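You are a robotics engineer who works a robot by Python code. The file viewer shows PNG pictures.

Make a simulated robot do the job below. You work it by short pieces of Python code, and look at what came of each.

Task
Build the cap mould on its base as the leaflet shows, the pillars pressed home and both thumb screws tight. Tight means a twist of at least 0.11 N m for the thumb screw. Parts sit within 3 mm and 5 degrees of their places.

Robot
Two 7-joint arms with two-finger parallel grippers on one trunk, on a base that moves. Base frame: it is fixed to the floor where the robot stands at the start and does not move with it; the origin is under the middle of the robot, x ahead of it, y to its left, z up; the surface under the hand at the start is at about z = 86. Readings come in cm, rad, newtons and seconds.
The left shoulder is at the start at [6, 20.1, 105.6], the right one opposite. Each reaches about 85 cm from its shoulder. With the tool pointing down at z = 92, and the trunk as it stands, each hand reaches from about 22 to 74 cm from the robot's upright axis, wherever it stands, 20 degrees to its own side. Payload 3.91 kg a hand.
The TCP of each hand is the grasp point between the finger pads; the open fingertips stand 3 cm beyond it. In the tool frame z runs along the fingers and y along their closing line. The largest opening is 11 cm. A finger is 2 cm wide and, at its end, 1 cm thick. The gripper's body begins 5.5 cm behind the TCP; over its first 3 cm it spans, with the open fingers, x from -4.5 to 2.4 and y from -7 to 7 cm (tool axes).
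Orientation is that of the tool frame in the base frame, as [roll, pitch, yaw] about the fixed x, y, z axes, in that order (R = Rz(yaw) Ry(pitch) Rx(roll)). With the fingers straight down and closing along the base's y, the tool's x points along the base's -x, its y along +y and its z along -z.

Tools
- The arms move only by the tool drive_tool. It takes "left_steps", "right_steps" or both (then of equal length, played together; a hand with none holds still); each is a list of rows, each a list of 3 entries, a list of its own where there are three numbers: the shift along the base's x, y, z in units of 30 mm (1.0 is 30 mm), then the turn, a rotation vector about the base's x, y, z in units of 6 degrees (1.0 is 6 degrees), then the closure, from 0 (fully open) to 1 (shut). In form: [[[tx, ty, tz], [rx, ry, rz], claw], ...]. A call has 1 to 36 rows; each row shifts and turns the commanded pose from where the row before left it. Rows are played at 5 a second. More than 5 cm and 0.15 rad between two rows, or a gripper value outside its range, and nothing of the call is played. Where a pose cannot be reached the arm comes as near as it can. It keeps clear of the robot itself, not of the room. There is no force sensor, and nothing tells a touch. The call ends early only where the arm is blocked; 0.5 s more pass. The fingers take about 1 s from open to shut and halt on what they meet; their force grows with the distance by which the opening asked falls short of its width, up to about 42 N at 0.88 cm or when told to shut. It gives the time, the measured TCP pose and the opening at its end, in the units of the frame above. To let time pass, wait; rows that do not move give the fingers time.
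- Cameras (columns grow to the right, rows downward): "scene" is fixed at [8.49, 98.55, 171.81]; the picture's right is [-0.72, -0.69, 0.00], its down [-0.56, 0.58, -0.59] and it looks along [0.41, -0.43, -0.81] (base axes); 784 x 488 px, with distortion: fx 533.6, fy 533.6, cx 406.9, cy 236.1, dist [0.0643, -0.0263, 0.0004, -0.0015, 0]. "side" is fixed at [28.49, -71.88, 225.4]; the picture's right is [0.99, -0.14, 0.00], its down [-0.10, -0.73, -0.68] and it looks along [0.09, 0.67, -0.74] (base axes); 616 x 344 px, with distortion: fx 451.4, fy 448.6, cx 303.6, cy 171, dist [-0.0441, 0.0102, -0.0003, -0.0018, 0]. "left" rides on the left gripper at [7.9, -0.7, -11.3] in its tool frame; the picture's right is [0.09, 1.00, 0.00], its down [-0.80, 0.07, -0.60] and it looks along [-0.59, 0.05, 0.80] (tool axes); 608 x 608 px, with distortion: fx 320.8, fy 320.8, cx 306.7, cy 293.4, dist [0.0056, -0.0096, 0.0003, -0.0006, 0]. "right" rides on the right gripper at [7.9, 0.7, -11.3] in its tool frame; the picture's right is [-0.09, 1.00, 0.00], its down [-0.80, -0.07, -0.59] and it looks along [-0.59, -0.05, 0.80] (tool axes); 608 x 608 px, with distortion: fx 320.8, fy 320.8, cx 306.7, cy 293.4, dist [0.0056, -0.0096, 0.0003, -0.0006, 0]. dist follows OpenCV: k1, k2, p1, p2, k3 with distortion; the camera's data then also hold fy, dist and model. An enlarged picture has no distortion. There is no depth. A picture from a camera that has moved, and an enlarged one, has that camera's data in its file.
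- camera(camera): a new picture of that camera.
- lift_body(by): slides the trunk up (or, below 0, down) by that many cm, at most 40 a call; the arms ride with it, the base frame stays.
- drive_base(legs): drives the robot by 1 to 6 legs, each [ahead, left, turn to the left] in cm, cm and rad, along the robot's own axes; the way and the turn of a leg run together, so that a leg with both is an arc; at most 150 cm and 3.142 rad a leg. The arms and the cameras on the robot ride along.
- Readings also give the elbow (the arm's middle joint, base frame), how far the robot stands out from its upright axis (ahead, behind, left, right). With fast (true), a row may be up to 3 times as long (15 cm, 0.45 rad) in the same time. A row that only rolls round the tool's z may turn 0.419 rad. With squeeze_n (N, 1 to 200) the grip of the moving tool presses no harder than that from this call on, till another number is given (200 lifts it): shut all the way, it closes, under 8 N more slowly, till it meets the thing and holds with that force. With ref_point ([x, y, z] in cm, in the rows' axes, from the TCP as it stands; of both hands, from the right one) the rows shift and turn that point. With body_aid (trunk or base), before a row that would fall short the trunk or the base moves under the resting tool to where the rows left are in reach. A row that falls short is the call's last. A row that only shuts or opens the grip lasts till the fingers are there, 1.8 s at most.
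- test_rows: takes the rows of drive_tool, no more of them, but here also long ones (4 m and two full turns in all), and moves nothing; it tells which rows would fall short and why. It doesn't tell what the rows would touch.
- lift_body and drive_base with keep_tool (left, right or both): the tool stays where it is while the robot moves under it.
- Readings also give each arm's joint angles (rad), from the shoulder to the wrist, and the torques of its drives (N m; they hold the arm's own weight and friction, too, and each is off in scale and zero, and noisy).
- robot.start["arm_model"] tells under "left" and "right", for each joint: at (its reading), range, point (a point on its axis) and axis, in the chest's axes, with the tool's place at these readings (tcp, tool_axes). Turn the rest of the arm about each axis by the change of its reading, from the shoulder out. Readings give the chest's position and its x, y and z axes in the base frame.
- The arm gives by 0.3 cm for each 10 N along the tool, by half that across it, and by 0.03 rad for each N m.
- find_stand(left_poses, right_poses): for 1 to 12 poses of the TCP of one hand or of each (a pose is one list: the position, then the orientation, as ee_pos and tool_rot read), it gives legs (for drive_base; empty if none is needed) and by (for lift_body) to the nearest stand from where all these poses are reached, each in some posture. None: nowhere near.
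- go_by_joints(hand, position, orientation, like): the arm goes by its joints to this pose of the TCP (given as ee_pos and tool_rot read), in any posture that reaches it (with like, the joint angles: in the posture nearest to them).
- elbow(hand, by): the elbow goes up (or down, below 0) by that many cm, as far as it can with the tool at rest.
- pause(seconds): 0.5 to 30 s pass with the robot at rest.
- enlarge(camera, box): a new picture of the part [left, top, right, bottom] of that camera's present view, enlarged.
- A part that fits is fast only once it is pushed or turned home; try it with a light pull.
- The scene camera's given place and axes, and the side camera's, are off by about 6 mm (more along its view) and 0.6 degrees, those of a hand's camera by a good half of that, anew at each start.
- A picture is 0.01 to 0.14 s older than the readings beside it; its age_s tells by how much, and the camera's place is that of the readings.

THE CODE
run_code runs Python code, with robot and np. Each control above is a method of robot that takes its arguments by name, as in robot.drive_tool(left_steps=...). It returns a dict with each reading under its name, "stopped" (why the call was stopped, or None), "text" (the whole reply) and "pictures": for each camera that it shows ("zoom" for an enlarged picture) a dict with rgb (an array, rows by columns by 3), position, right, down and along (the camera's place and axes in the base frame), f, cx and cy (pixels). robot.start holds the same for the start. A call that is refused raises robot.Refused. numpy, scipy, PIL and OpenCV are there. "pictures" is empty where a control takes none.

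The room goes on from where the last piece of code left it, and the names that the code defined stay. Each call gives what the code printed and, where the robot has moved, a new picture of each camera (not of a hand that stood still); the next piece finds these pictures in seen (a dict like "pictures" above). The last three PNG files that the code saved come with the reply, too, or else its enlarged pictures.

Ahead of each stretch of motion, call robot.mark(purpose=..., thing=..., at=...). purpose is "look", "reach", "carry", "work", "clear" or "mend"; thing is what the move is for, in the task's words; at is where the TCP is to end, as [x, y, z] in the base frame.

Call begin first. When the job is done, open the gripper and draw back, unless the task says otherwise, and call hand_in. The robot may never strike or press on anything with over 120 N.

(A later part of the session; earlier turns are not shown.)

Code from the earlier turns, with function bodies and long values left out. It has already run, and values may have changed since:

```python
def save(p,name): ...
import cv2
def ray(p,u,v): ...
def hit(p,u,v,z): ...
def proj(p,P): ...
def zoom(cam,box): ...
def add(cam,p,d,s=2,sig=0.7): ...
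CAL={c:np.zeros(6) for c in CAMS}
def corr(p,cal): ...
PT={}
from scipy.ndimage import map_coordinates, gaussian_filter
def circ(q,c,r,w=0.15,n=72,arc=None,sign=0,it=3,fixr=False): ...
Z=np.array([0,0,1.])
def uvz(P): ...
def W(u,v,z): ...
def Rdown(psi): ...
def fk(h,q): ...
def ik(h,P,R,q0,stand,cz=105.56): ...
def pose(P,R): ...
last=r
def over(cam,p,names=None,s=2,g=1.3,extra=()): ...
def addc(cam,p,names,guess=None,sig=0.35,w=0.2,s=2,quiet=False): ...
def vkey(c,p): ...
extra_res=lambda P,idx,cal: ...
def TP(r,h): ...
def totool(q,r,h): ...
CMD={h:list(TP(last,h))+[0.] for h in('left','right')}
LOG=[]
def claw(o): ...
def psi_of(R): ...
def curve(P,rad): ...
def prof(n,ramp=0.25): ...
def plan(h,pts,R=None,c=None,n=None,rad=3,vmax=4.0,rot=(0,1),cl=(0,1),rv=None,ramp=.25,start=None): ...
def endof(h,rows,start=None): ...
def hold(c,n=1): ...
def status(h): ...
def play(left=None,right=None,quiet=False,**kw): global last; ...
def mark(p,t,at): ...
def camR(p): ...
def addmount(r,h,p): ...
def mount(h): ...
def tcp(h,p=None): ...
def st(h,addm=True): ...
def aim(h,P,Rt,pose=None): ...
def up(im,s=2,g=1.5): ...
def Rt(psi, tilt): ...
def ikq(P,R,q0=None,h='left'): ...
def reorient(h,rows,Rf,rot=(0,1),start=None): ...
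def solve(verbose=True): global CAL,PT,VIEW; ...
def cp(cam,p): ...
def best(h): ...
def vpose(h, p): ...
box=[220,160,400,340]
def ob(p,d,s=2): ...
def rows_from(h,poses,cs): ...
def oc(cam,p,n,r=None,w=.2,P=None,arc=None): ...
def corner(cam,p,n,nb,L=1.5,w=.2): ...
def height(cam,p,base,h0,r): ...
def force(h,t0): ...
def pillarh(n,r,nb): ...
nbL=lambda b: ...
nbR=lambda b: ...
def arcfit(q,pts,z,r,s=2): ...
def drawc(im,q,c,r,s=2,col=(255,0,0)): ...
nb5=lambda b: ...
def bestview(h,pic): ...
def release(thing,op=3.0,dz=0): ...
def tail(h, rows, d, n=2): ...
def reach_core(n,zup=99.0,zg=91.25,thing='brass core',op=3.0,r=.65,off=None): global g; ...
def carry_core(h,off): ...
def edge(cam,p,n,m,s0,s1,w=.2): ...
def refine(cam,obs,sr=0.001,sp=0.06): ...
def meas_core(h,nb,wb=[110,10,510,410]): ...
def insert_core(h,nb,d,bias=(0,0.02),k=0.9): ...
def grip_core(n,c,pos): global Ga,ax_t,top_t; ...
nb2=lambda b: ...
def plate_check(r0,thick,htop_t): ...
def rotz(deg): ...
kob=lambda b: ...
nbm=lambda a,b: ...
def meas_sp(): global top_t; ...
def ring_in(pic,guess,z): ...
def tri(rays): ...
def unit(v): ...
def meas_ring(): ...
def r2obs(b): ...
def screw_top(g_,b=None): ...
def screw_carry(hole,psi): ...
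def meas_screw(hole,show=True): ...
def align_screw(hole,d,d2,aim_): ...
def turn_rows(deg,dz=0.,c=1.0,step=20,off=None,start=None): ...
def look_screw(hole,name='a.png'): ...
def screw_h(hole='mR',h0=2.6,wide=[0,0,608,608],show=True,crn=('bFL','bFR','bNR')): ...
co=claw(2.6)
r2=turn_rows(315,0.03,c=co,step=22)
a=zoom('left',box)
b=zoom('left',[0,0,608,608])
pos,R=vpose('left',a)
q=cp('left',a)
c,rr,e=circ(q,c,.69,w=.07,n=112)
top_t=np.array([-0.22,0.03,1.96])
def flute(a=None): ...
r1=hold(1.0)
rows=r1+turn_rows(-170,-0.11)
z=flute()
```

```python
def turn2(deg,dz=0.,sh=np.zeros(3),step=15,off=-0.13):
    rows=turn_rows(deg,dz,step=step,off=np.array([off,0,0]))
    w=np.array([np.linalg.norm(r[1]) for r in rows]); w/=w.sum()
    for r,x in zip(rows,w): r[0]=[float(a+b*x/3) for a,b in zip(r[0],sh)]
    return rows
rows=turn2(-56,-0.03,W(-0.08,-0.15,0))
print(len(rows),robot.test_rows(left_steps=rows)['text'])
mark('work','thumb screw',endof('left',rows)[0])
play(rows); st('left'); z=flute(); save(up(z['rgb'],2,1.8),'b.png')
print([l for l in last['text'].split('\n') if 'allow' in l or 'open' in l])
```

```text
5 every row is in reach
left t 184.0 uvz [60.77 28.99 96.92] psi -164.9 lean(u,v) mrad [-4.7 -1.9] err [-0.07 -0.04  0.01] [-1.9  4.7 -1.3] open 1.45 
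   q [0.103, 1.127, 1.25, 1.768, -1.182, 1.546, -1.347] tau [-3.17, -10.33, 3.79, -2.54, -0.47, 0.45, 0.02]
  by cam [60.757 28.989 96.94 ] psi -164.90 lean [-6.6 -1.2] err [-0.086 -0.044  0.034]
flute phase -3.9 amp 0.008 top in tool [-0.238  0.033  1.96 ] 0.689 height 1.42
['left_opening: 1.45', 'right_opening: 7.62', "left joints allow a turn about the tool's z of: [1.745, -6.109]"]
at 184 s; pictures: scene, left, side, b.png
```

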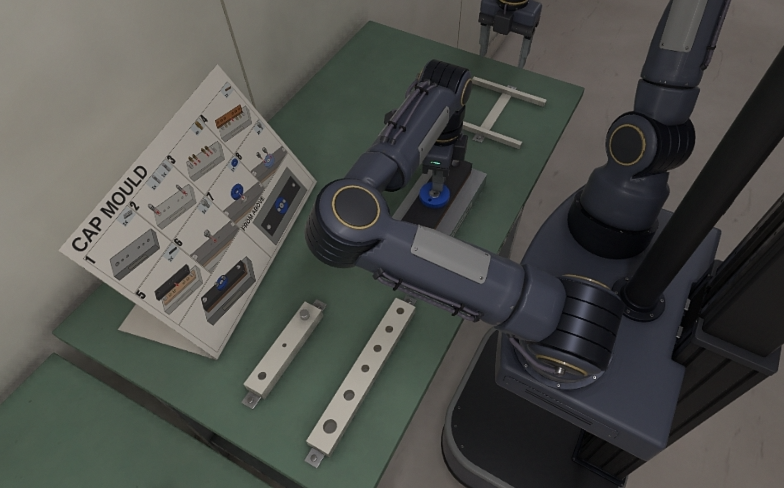

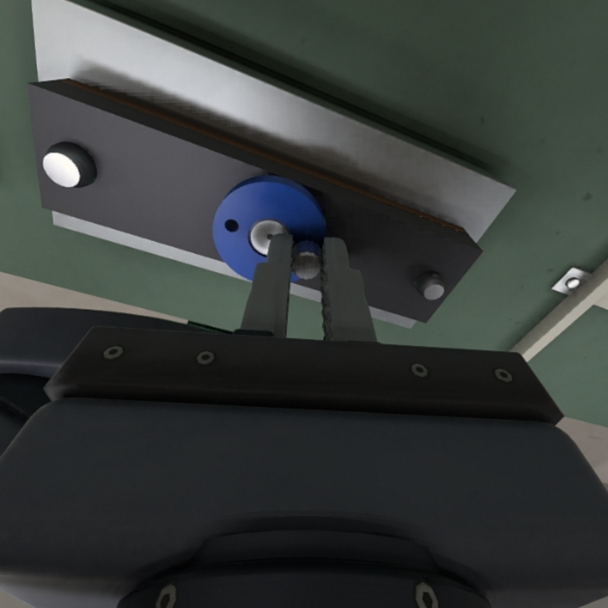

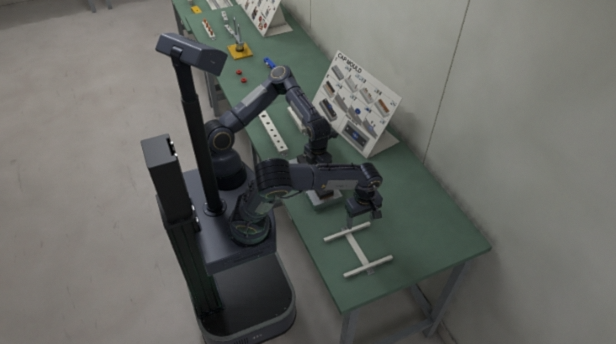

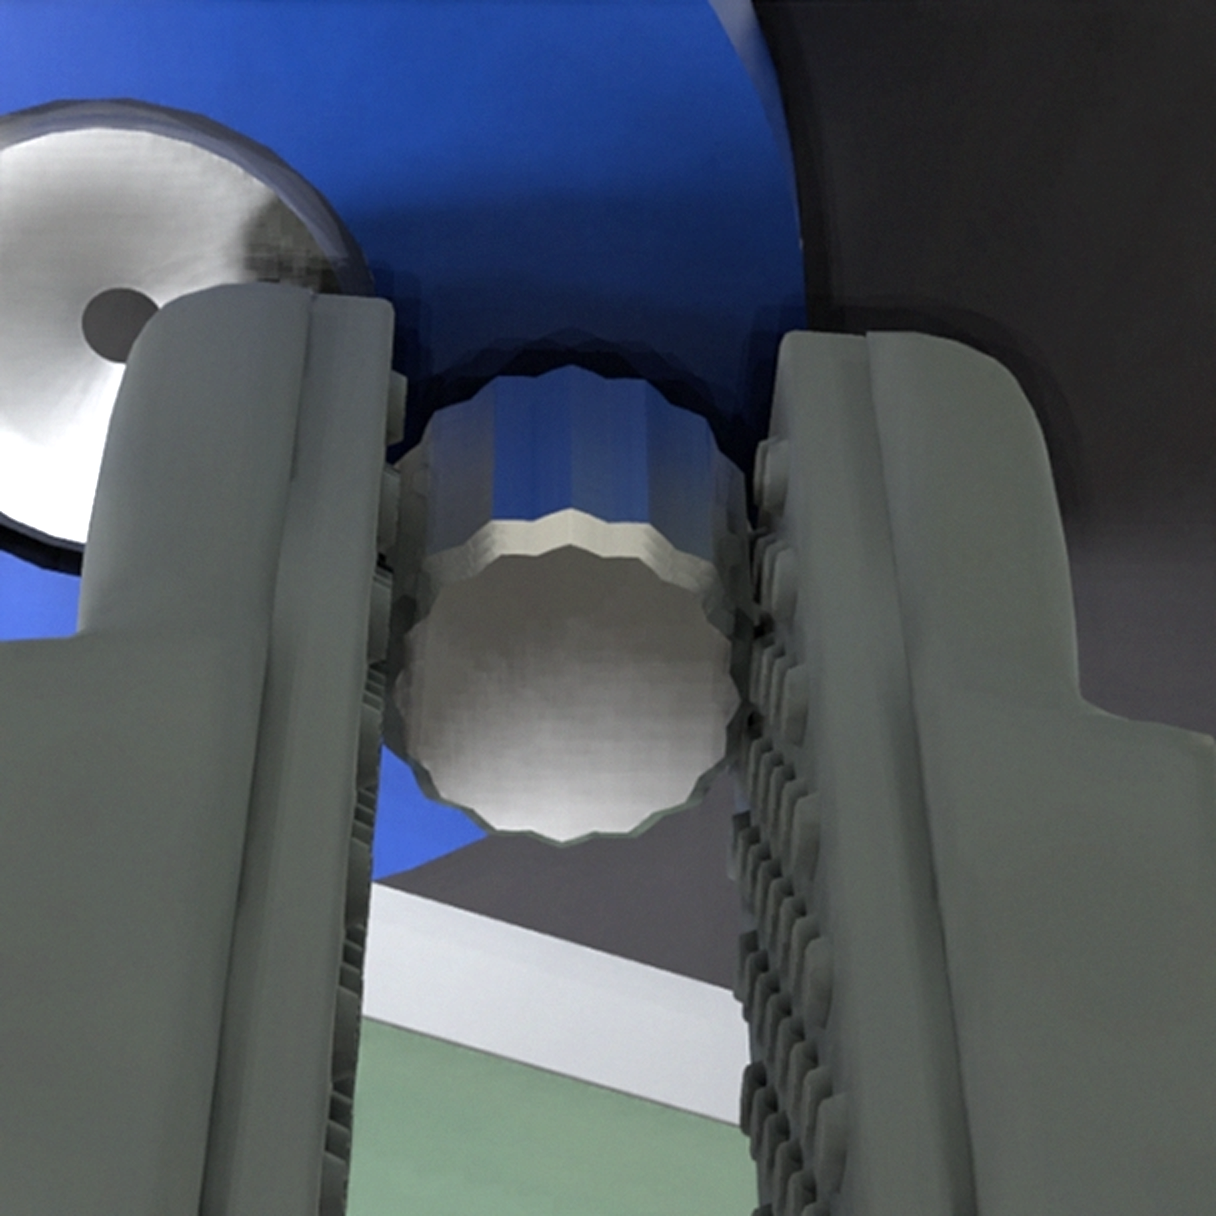

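```python
rows=turn2(-56,-0.03,off=-0.18)
print(len(rows),robot.test_rows(left_steps=rows)['text'])
mark('work','thumb screw',endof('left',rows)[0])
play(rows); st('left'); z=flute(); save(up(z['rgb'],2,1.8),'b.png')
print([l for l in last['text'].split('\n') if 'allow' in l or 'open' in l])
```

```text
5 every row is in reach
left t 185.3 uvz [60.72 28.79 96.92] psi 139.0 lean(u,v) mrad [-2.   3.8] err [-0.09 -0.08  0.04] [ 3.8  2.  -3. ] open 1.45 
   q [0.117, 1.203, 1.337, 1.763, -1.246, 1.641, -2.292] tau [-4.42, -9.72, 4.18, -1.42, 0.25, 0.07, 0.02]
  by cam [60.788 28.841 96.93 ] psi 138.97 lean [-2.2  4. ] err [-0.018 -0.027  0.054]
flute phase -4.0 amp 0.008 top in tool [-0.238  0.029  1.96 ] 0.69 height 1.415
['left_opening: 1.45', 'right_opening: 7.62', "left joints allow a turn about the tool's z of: [0.698, -6.283]"]
at 185 s; pictures: scene, left, side, b.png
```

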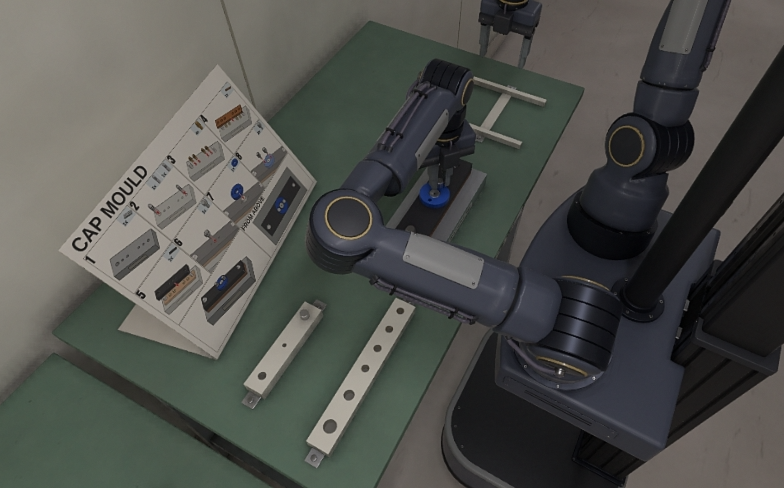

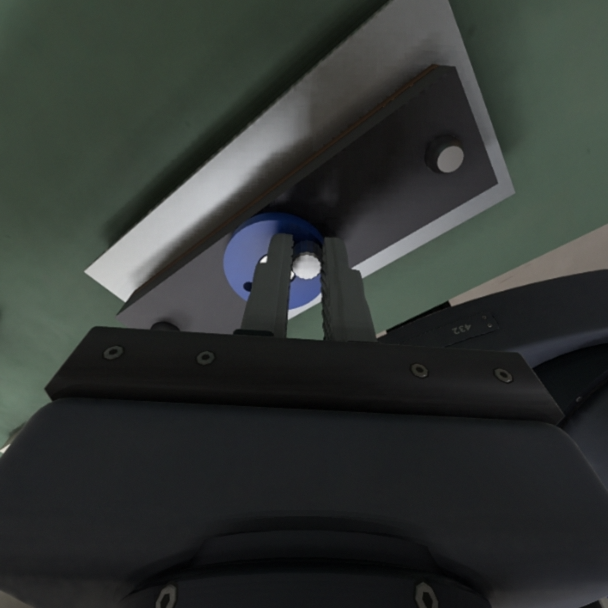

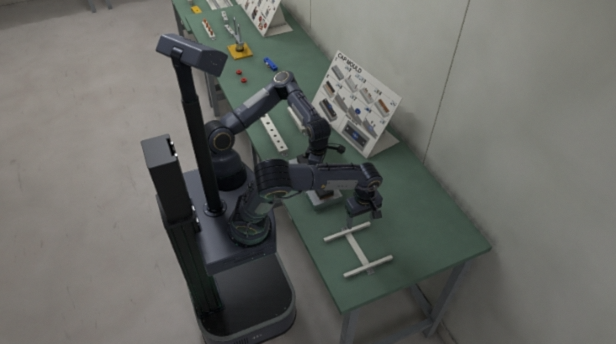

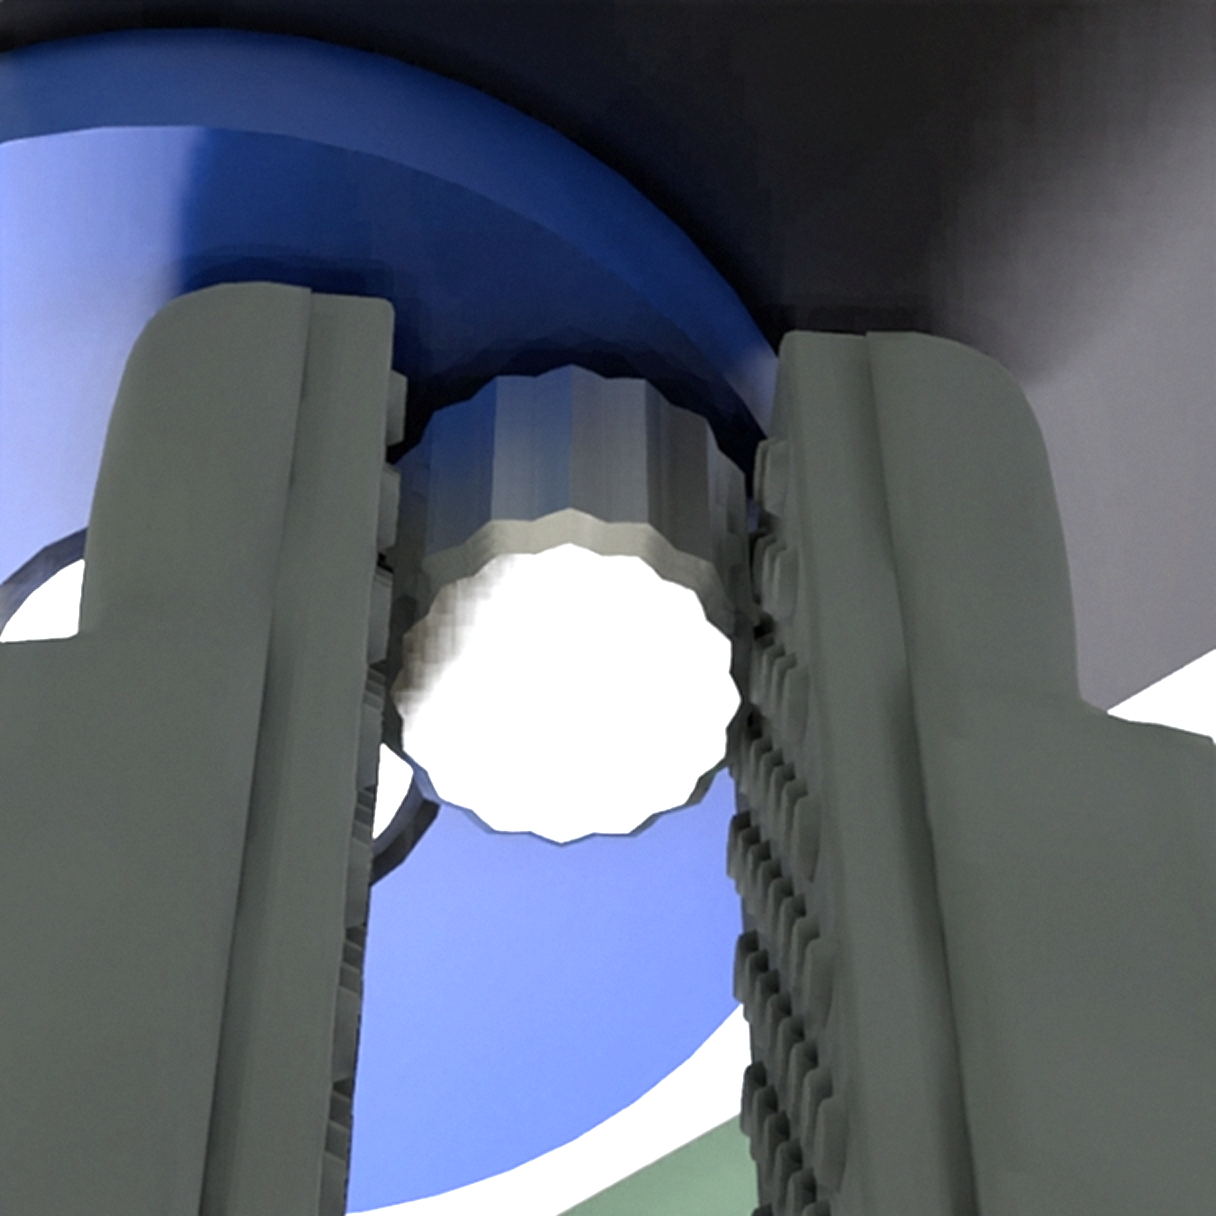

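```python
rows=turn2(-35,-0.02,off=-0.18)
print(len(rows),robot.test_rows(left_steps=rows)['text'])
mark('work','thumb screw',endof('left',rows)[0])
play(rows); st('left'); z=flute(); save(up(z['rgb'],2,1.8),'b.png')
print([l for l in last['text'].split('\n') if 'allow' in l or 'open' in l])
```

```text
4 every row is in reach
left t 186.4 uvz [60.66 28.74 96.94] psi 104.3 lean(u,v) mrad [0.3 5.2] err [-0.05 -0.08  0.08] [ 5.2 -0.3  2.9] open 1.45 
   q [0.127, 1.26, 1.389, 1.768, -1.295, 1.696, -2.871] tau [-4.67, -9.34, 4.42, -0.54, 0.68, -0.54, -0.03]
  by cam [60.724 28.751 96.958] psi 104.36 lean [3.  6.5] err [ 0.01  -0.061  0.102]
flute phase -3.7 amp 0.008 top in tool [-0.241  0.025  1.96 ] 0.691 height 1.439
['left_opening: 1.45', 'right_opening: 7.62', "left joints allow a turn about the tool's z of: [0.175, -6.283]"]
at 186 s; pictures: scene, left, side, b.png
```

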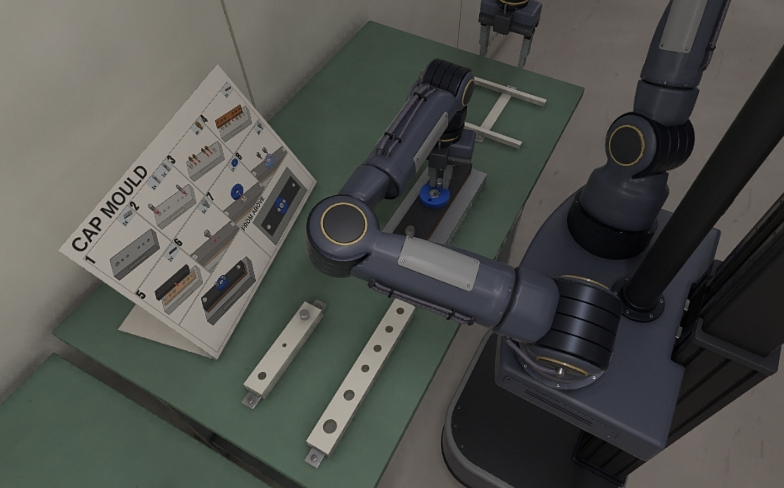

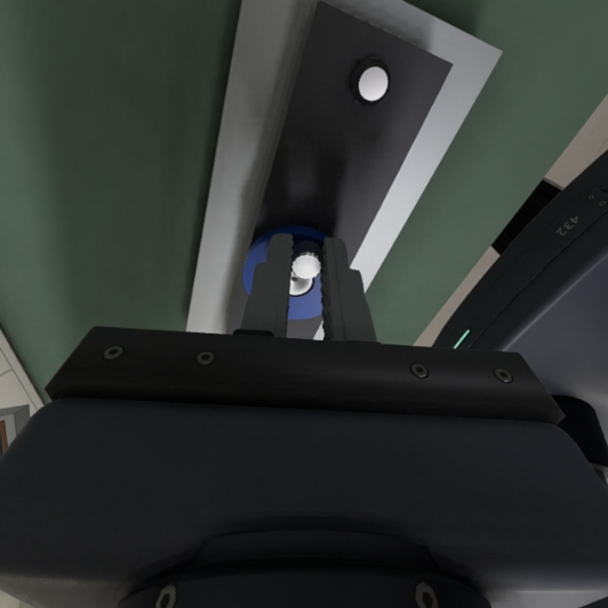

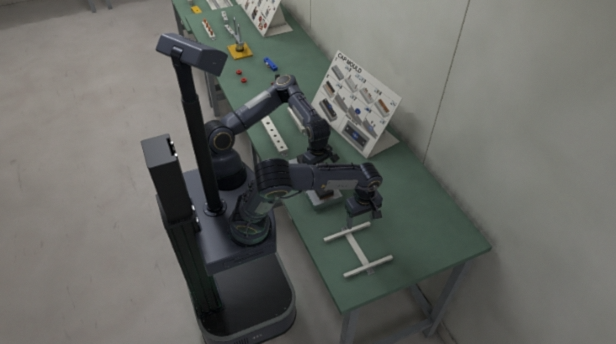

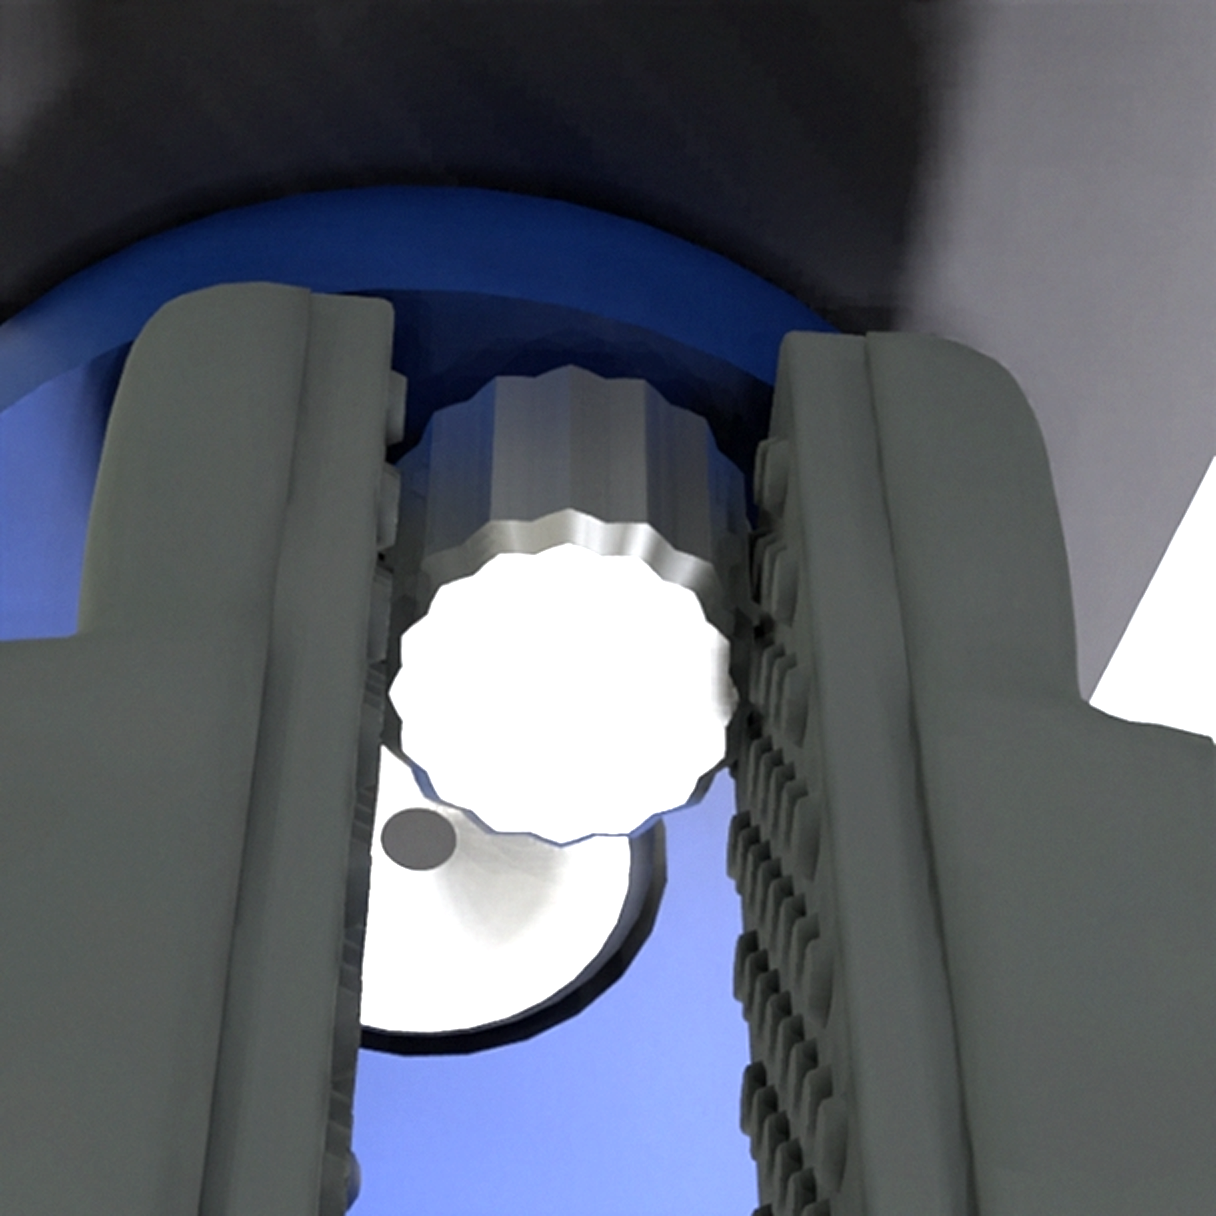

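```python
import os,glob
print(os.getcwd()); fs=sorted(glob.glob('*.png'),key=os.path.getmtime); print(len(fs),fs[-40:])
s=zoom('scene',[405,165,465,215]); save(up(s['rgb'],2,1.8),'a.png'); print(s['rgb'].shape, s['f'])
print(len(LOG), [ (l['time_s'],list(l['pictures'])) for l in LOG[-14:]])
```

```text
/workdir/runs/start0
7 ['leaf.png', 'leaf_all.png', 'leaf_L.png', 'leaf_R.png', 'c.png', 'a.png', 'b.png']
(488, 784, 3) 5214.2
86 [(157.6, []), (161.4, []), (166.4, []), (167.3, []), (167.8, []), (169.4, []), (171.4, []), (173.3, []), (174.8, []), (179.2, []), (182.6, []), (184.0, []), (185.3, []), (186.4, [])]
at 186 s; pictures: a.png
```

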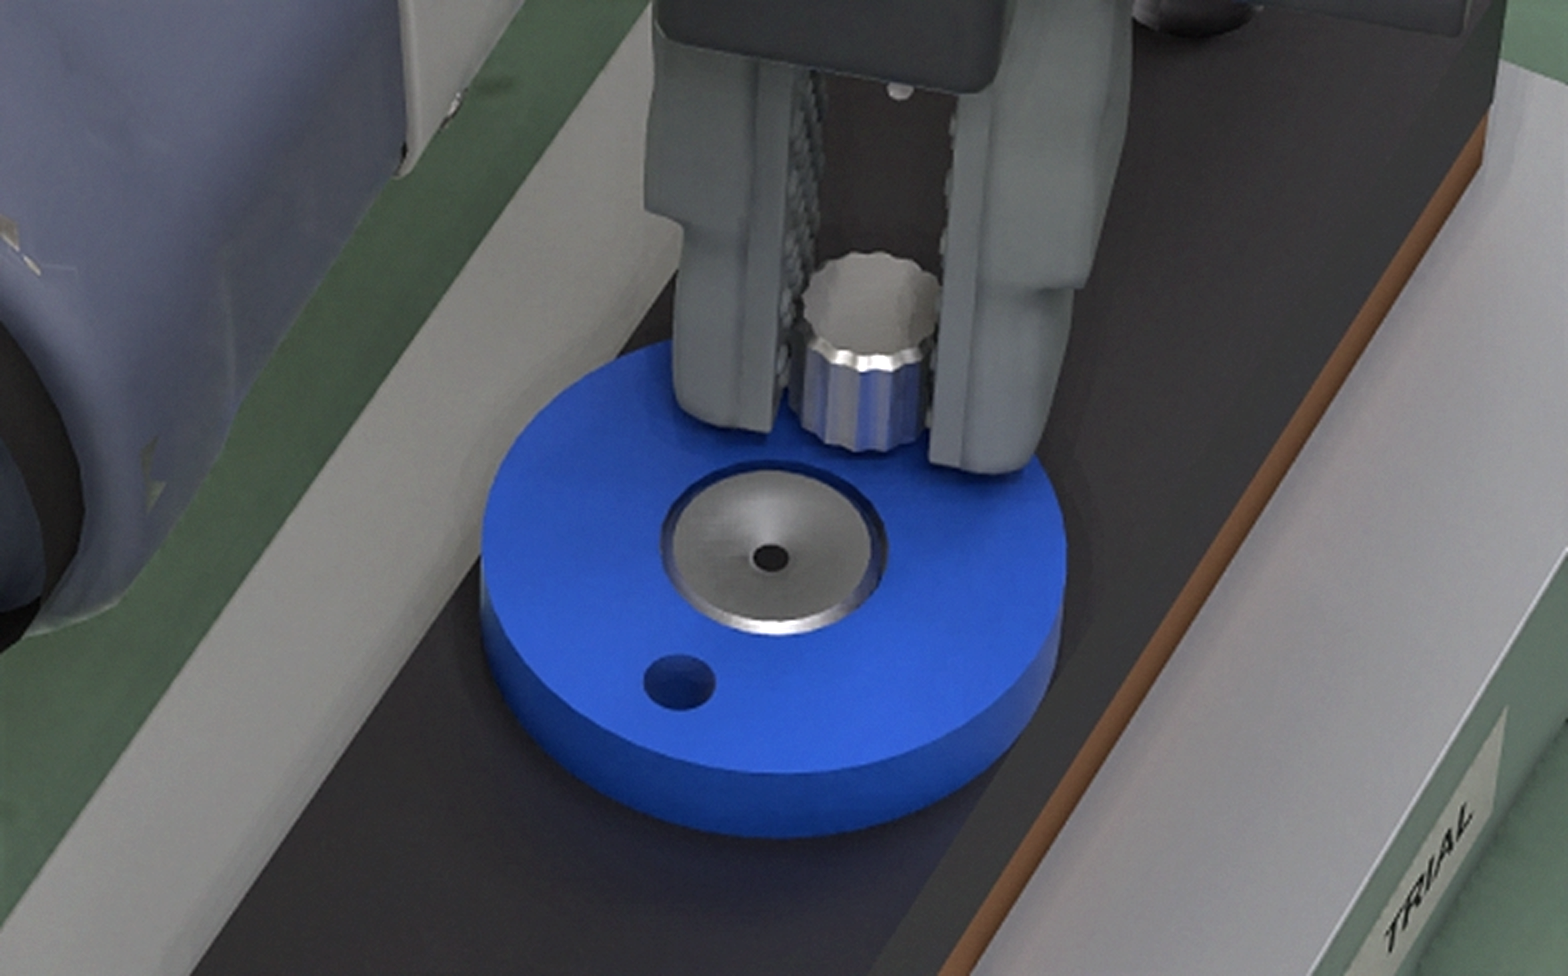

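```python
q=cp('scene',s)
cR,rR,e=circ(q,PT['mC']+Z,2.9,w=.25,n=120); print('ring',uvz(cR),rR,e)
cg,rg,e=circ(q,PT['gL'],.353,w=.15); print('gL',uvz(cg),rg,e)
far=2*cR-cg; print('far hole',uvz(far))
u,v=(np.array([873,304])+.5)/2-.5
o=q['position']; d=q['along']+q['right']*(u-q['cx'])/q['f']+q['down']*(v-q['cy'])/q['f']
t=((far-o)[:2]@d[:2])/(d[:2]@d[:2]); X=o+t*d; print(uvz(X-far))
ct,rt,e=circ(q,X,.69,w=.08,n=100); print('top',uvz(ct-far),rt,e)
im=up(s['rgb'],2,1.8); drawc(im,q,cR,rR); drawc(im,q,cg,rg); drawc(im,q,far,.78,col=(0,255,0)); drawc(im,q,ct,.69); drawc(im,q,ct-1.4*Z,.78,col=(255,255,0)); save(im,'a.png')
# hand camera
a=zoom('left',box); b=zoom('left',[0,0,608,608]); bestview('left',b); q2=cp('left',a); pos,R=vpose('left',a)
c2,r2,e=circ(q2,PT['mC']+Z,2.9,w=.25,n=120); print('ring by hand',uvz(c2),r2,e)
c3,r3,e=circ(q2,pos+R@top_t,.69,w=.08,n=112); print('top by hand',uvz(c3-c2),r3,e)
# triangulate relative to the ring
d1=ct-o; d1/=np.linalg.norm(d1); o1=o-cR; o2=q2['position']-c2; d2=c3-q2['position']; d2/=np.linalg.norm(d2)
A_=np.c_[d1,-d2]; tt=np.linalg.lstsq(A_,o2-o1,rcond=None)[0]; print(uvz(o1+tt[0]*d1),uvz(o2+tt[1]*d2))
```

```text
ring [60.719 30.904 93.551] 2.895665652532374 0.005113331662943255
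gL [60.757 32.903 93.551] 0.35411354322094263 0.0026075744803490397
far hole [60.68  28.905 93.551]
[0.009 0.004 1.627]
top [0.012 0.    1.627] 0.6868050221933892 0.012021489663584906
ring by hand [60.658 30.904 93.551] 2.906571037589552 0.020742952517184277
top by hand [-0.042 -1.925  1.439] 0.6915102118111046 0.010551307523842146
[-0.016 -2.023  1.598] [-0.01  -2.02   1.598]
at 186 s; pictures: a.png
```

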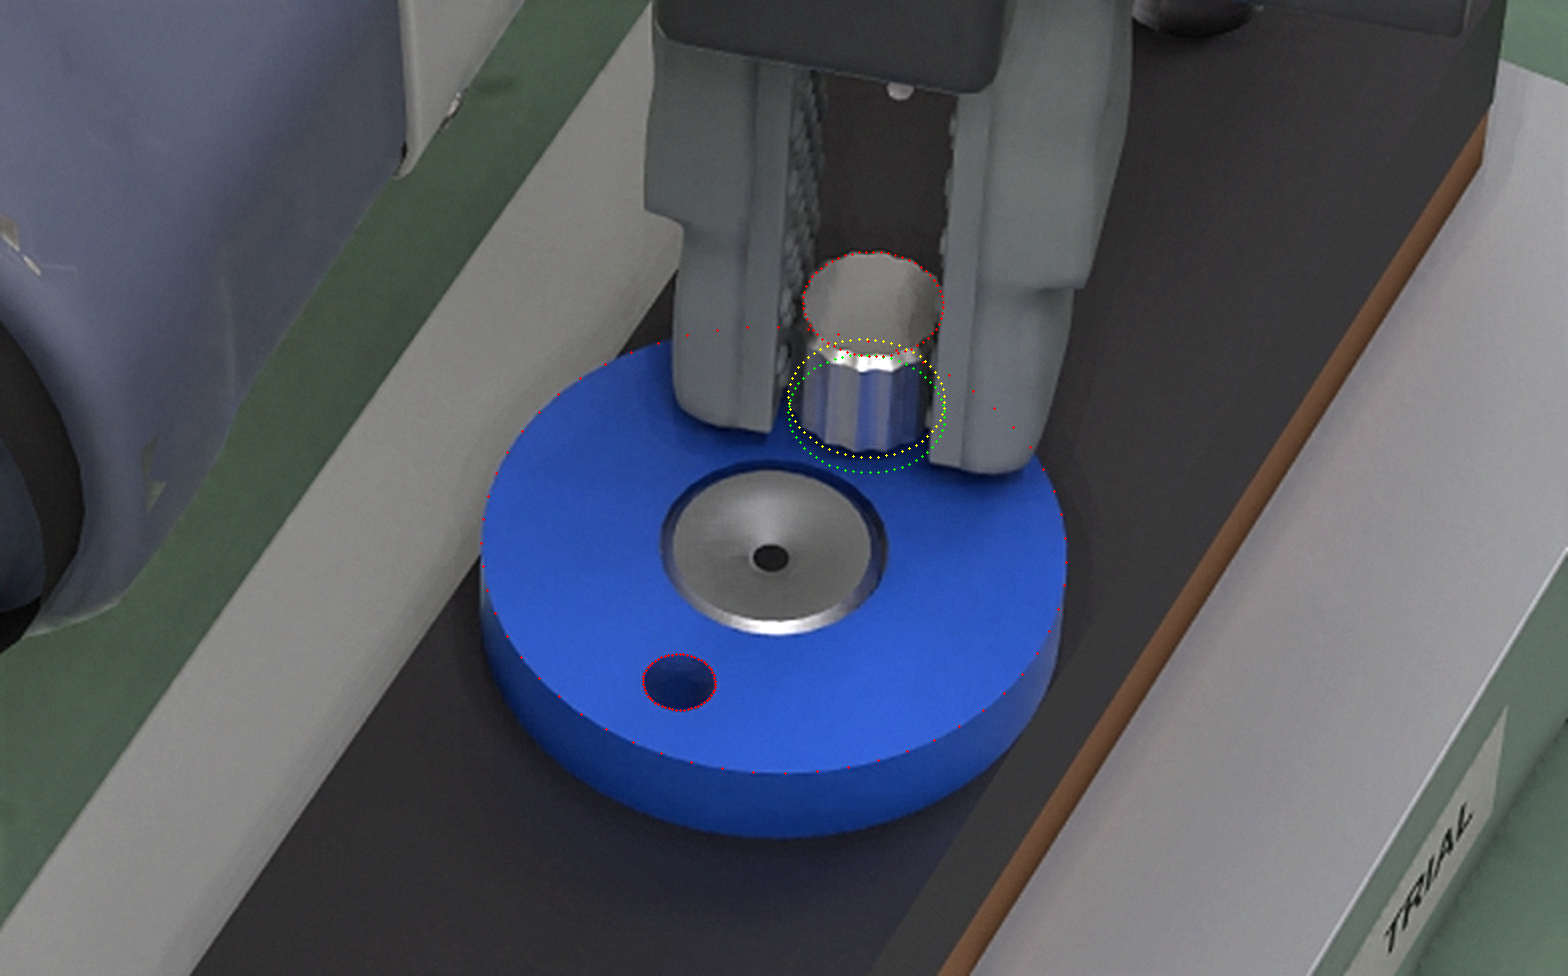

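```python
print(os.listdir('.')[:20]); fs=sorted(glob.glob('**/*zoom*.png',recursive=True),key=os.path.getmtime); print(len(fs),fs[-5:])
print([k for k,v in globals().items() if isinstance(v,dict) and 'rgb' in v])
for l in LOG[-12:]:
    p,R=TP(l,'left'); print(l['time_s'],uvz(p).round(2),round(psi_of(R)),l['left_opening'],l['left_joint torques'])
```

```text
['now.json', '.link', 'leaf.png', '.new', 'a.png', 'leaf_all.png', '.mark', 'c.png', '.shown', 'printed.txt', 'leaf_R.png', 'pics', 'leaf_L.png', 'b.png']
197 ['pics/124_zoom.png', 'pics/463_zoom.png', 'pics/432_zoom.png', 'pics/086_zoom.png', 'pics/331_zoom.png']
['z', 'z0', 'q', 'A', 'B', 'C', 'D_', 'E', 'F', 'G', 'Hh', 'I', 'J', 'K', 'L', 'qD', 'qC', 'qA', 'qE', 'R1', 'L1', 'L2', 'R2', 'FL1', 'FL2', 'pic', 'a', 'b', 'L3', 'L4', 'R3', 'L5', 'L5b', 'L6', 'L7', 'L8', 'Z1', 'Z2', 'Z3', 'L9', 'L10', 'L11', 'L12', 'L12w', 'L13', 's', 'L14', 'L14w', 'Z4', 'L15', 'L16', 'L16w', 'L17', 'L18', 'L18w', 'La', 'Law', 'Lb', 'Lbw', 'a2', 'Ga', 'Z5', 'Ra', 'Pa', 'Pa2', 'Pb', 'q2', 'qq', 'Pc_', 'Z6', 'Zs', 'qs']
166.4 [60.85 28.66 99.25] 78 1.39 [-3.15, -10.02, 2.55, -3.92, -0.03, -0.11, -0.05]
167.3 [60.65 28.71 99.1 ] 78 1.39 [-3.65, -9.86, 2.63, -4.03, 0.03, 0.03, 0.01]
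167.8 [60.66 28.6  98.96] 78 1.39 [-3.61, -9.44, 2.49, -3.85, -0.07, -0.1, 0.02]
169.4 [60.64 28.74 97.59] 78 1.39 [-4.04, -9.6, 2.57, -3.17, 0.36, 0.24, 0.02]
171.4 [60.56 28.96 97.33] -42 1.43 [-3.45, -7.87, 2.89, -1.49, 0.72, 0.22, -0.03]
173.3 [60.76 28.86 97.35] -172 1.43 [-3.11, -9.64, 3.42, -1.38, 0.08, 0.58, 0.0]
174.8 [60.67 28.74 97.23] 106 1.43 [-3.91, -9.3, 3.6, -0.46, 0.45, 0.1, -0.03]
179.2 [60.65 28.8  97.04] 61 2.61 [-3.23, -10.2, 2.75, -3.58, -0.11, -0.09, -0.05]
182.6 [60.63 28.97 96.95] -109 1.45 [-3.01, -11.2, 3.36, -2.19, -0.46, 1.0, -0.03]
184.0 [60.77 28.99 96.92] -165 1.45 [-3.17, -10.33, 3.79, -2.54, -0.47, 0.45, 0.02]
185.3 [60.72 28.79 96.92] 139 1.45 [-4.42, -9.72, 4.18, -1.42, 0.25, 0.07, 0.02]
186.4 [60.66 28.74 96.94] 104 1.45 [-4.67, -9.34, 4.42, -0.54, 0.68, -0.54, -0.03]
at 186 s; pictures: none, as the robot has not moved
```

```python
from PIL import Image
fs=sorted(glob.glob('pics/*.png')); 
for f in fs[-62:]:
    im=Image.open(f); print(f,im.size,{k:str(v)[:230] for k,v in im.info.items()})
```

```text
pics/435_left.png (608, 608) {}
pics/435_right.png (608, 608) {}
pics/435_scene.png (784, 488) {}
pics/435_side.png (616, 344) {}
pics/436_zoom.png (608, 608) {}
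pics/437_zoom.png (608, 608) {}
pics/438_left.png (608, 608) {}
pics/439_zoom.png (608, 608) {}
pics/442_left.png (608, 608) {}
pics/443_zoom.png (608, 608) {}
pics/444_zoom.png (608, 608) {}
pics/445_left.png (608, 608) {}
pics/446_zoom.png (608, 608) {}
pics/447_left.png (608, 608) {}
pics/448_zoom.png (608, 608) {}
pics/449_left.png (608, 608) {}
pics/449_right.png (608, 608) {}
pics/449_scene.png (784, 488) {}
pics/449_side.png (616, 344) {}
pics/452_left.png (608, 608) {}
pics/453_zoom.png (608, 608) {}
pics/454_zoom.png (608, 608) {}
pics/455_left.png (608, 608) {}
pics/456_zoom.png (608, 608) {}
pics/457_left.png (608, 608) {}
pics/457_right.png (608, 608) {}
pics/457_scene.png (784, 488) {}
pics/457_side.png (616, 344) {}
pics/458_zoom.png (608, 608) {}
pics/459_left.png (608, 608) {}
pics/462_left.png (608, 608) {}
pics/463_zoom.png (608, 608) {}
pics/464_left.png (608, 608) {}
pics/465_left.png (608, 608) {}
pics/465_right.png (608, 608) {}
pics/465_scene.png (784, 488) {}
pics/465_side.png (616, 344) {}
pics/468_left.png (608, 608) {}
pics/469_zoom.png (608, 608) {}
pics/470_left.png (608, 608) {}
pics/471_left.png (608, 608) {}
pics/471_right.png (608, 608) {}
pics/471_scene.png (784, 488) {}
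pics/471_side.png (616, 344) {}
pics/474_left.png (608, 608) {}
pics/475_zoom.png (608, 608) {}
pics/476_left.png (608, 608) {}
pics/477_left.png (608, 608) {}
pics/477_right.png (608, 608) {}
pics/477_scene.png (784, 488) {}
pics/477_side.png (616, 344) {}
pics/480_left.png (608, 608) {}
pics/481_zoom.png (608, 608) {}
pics/482_left.png (608, 608) {}
pics/483_left.png (608, 608) {}
pics/483_right.png (608, 608) {}
pics/483_scene.png (784, 488) {}
pics/483_side.png (616, 344) {}
pics/484_zoom.png (784, 488) {}
pics/485_zoom.png (608, 608) {}
pics/486_zoom.png (608, 608) {}
pics/487_left.png (608, 608) {}
at 186 s; pictures: none, as the robot has not moved
```

```python
for f in sorted(glob.glob('pics/4[0-3]*_zoom.png')): print(f,end=' ')
print()
a=zoom('left',box); z=zoom('left',[260,210,360,310]); z80=zoom('left',[270,220,350,300])
def oldpic(fn,tmpl,l):
    p=dict(tmpl); p['rgb']=np.array(Image.open(fn).convert('RGB')); q0=corr(tmpl,CAL['left']); pos0,R0=tcp('left',tmpl); pos,R=TP(l,'left'); M=R@R0.T
    q=dict(q0); q['rgb']=p['rgb']; q['position']=pos+M@(q0['position']-pos0)
    for k in('right','down','along'): q[k]=M@q0[k]
    return q,pos,R
def rel(fn,tmpl,l,zt):
    q,pos,R=oldpic(fn,tmpl,l)
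    c2,r2,e2=circ(q,PT['mC']+Z+W(-.06,.05,0),2.9,w=.25,n=160); c2,r2,e2=circ(q,c2,r2,w=.06,n=160)
    c3,r3,e3=circ(q,pos+R@np.array([-.2,.02,zt]),.69,w=.15,n=112); c3,r3,e3=circ(q,c3,.69,w=.05,n=112)
    o=q['position']; ax=c2+W(-0.015,-2.02,0); d=c3-o; t=((ax-o)[:2]@d[:2])/(d[:2]@d[:2]); X=o+t*d
    print(fn,l['time_s'],round(psi_of(R)),'ring',uvz(c2).round(2),round(r2,3),round(e2,3),'h by axis',round((X-c2)[2],3),'side',uvz(X-ax)[:2].round(2),'r',round(r3*t,4),'in tool',(R.T@(X-pos)).round(2))
    im=up(q['rgb'],1,1.6); drawc(im,q,c2,r2,1); drawc(im,q,c3,r3,1); return im
LT={l['time_s']:l for l in LOG}
ims=[rel('pics/432_zoom.png',a,LT[173.3],2.05),rel('pics/443_zoom.png',a,LT[174.8],2.05),rel('pics/453_zoom.png',a,LT[179.2],1.9),rel('pics/485_zoom.png',a,LT[186.4],1.9)]
save(np.vstack([np.hstack(ims[:2]),np.hstack(ims[2:])]),'a.png')
fs=sorted(glob.glob('pics/4[1-2]*_zoom.png'))[-8:]
save(np.vstack([np.hstack([cv2.resize(np.array(Image.open(f).convert('RGB')),(380,380)) for f in fs[i:i+4]]) for i in (0,4)]),'b.png'); print(fs)
```

```text
pics/402_zoom.png pics/403_zoom.png pics/406_zoom.png pics/407_zoom.png pics/410_zoom.png pics/411_zoom.png pics/414_zoom.png pics/415_zoom.png pics/418_zoom.png pics/419_zoom.png pics/425_zoom.png pics/426_zoom.png pics/432_zoom.png pics/433_zoom.png pics/436_zoom.png pics/437_zoom.png pics/439_zoom.png 
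pics/432_zoom.png 173.3 -172 ring [60.59 30.84 93.55] 2.918 0.006 h by axis 1.717 side [ 0.   -0.01] r 0.6878 in tool [-0.18  0.02  2.08]
pics/443_zoom.png 174.8 106 ring [60.63 30.88 93.55] 2.897 0.009 h by axis 1.681 side [0.01 0.  ] r 0.6814 in tool [-0.12  0.02  2.  ]
pics/453_zoom.png 179.2 61 ring [60.69 30.95 93.55] 2.89 0.01 h by axis 1.722 side [ 0.01 -0.  ] r 0.6847 in tool [-0.12  0.03  1.77]
pics/485_zoom.png 186.4 104 ring [60.62 30.89 93.55] 2.903 0.012 h by axis 1.595 side [0.01 0.  ] r 0.683 in tool [-0.13  0.01  1.79]
['pics/410_zoom.png', 'pics/411_zoom.png', 'pics/414_zoom.png', 'pics/415_zoom.png', 'pics/418_zoom.png', 'pics/419_zoom.png', 'pics/425_zoom.png', 'pics/426_zoom.png']
at 186 s; pictures: a.png, b.png
```

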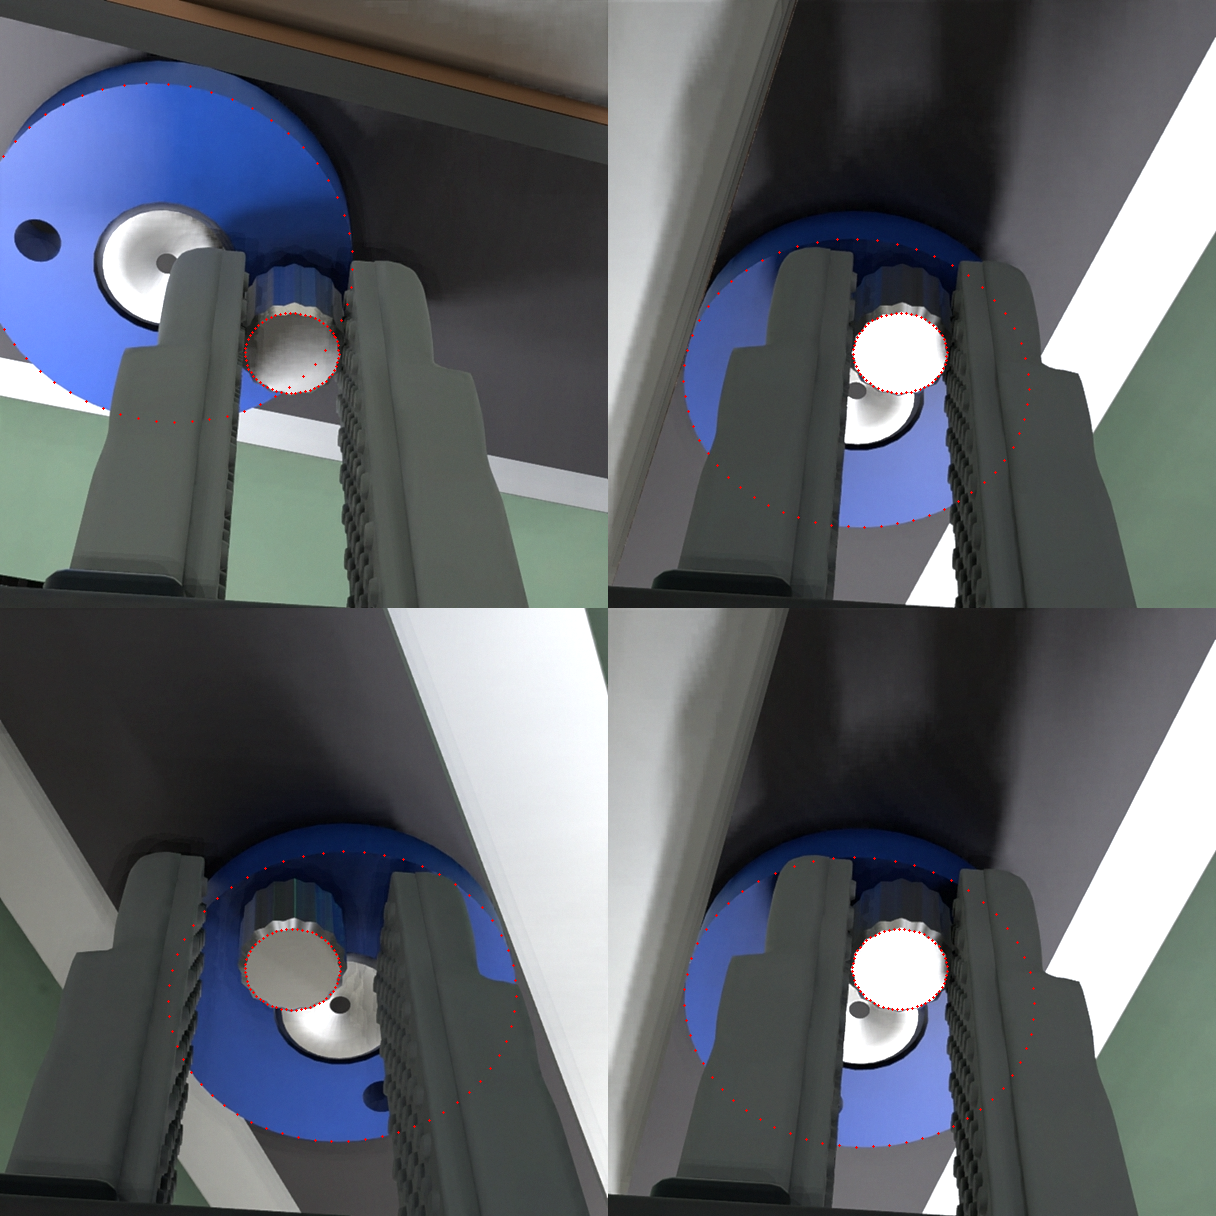

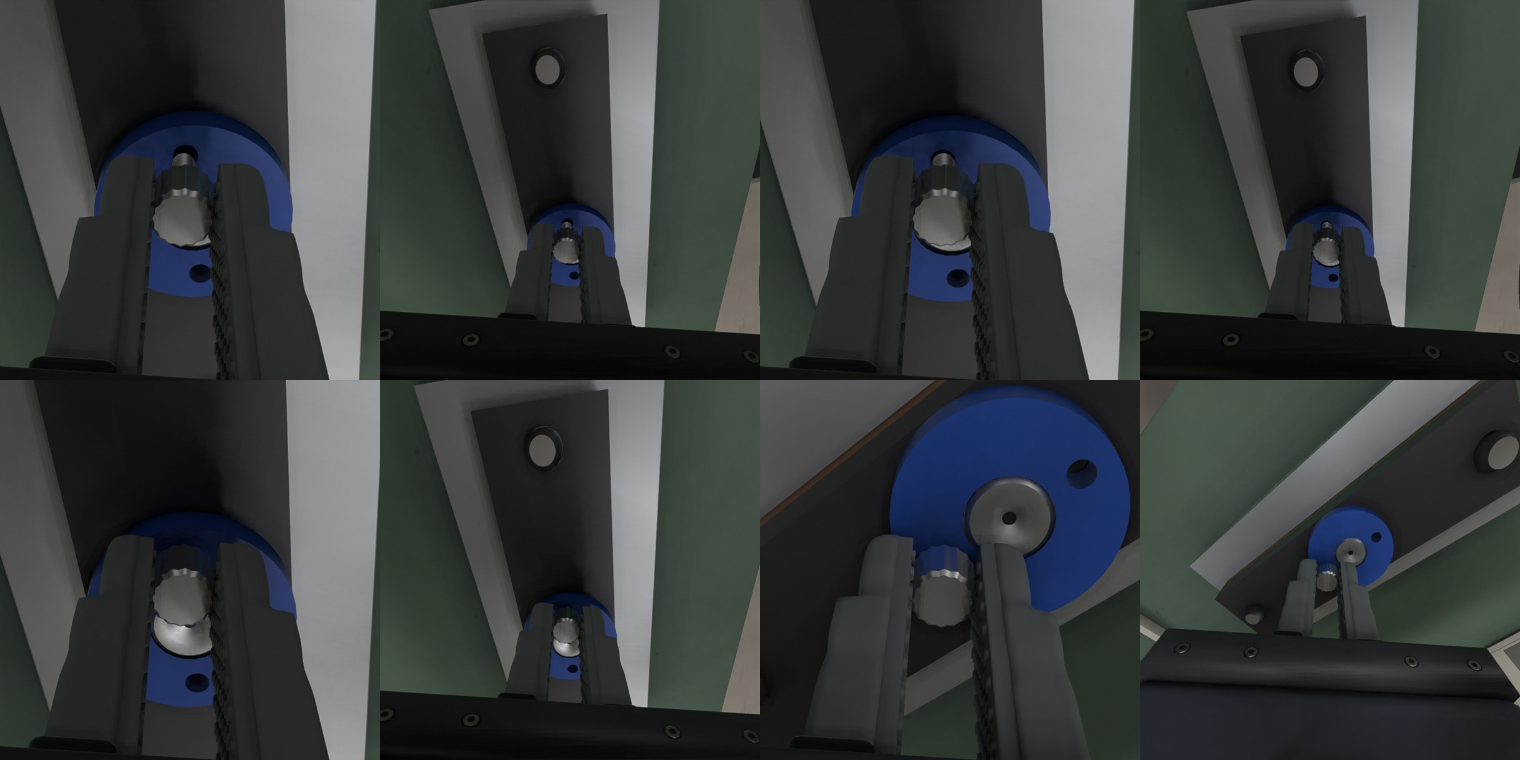

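```python
OFF=np.array([-0.125,0.,0.]); top_t=np.array([-0.125,0.015,1.9])
def back_rows(deg,zto):
    co=claw(2.5); return hold(co)+turn_rows(deg,zto-CMD['left'][0][2],c=co,step=22.5,off=OFF)
def fwd_rows(deg,grip=True,step=22.5,start=None):
    return (hold(1.0) if grip else [])+turn_rows(-deg,-deg/3600,step=step,off=OFF,start=start)
def screw_state(side=-1,scene=True,show=True):
    a=zoom('left',box); bestview('left',a); q=cp('left',a); pos,R=vpose('left',a)
    c2,r2,e2=circ(q,PT['mC']+Z+W(-.06,.05,0),2.9,w=.25,n=160); c2,r2,e2=circ(q,c2,r2,w=.06,n=160)
    c3,r3,e3=circ(q,pos+R@top_t,.69,w=.15,n=112); c3,r3,e3=circ(q,c3,.69,w=.05,n=112)
    o=q['position']; ax=c2+(W(-0.015,-2.02,0) if side<0 else W(0.03,1.98,0)); d=c3-o; t=((ax-o)[:2]@d[:2])/(d[:2]@d[:2]); X=o+t*d
    print('ring',uvz(c2).round(2),round(r2,3),'h by axis',round((X-c2)[2],3),'side',uvz(X-ax)[:2].round(2),'r',round(r3*t,4),'in tool',(R.T@(X-pos)).round(2))
    z=flute()
    if show: save(up(z['rgb'],1,1.8),'b.png')
    if scene:
        s=zoom('scene',[405,165,465,215]); save(up(s['rgb'],2,1.8),'a.png'); return s
def stroke(back,fwd,zto=97.02):
    r1=back_rows(back,zto); r2=fwd_rows(fwd,start=endof('left',r1))
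    tx=robot.test_rows(left_steps=r1+r2)['text']; print(len(r1+r2),tx)
    if tx.startswith('every'):
        mark('work','thumb screw',endof('left',r1+r2)[0]); play(r1+r2); st('left')
        print([l for l in last['text'].split('\n') if 'allow' in l])
stroke(337.5,337.5)
s=screw_state()
```

```text
34 every row is in reach
left t 195.2 uvz [60.74 28.67 97.04] psi 104.3 lean(u,v) mrad [ 4.2 -2. ] err [ 0.03 -0.14  0.11] [-2.  -4.2  1.9] open 1.44 
   q [0.131, 1.262, 1.389, 1.772, -1.299, 1.688, -2.873] tau [-4.29, -10.03, 4.23, -0.31, 0.78, 0.24, 0.0]
  by cam [60.691 28.706 96.954] psi 104.19 lean [ 3.7 -0.7] err [-0.023 -0.106  0.028]
["left joints allow a turn about the tool's z of: [0.175, -6.283]"]
ring [60.66 30.95 93.55] 2.909 h by axis 1.5 side [0. 0.] r 0.6844 in tool [-0.26  0.02  1.95]
flute phase -3.0 amp 0.008 top in tool [-0.234  0.018  1.9  ] 0.681 height 1.546
at 195 s; pictures: scene, side, b.png, a.png
```

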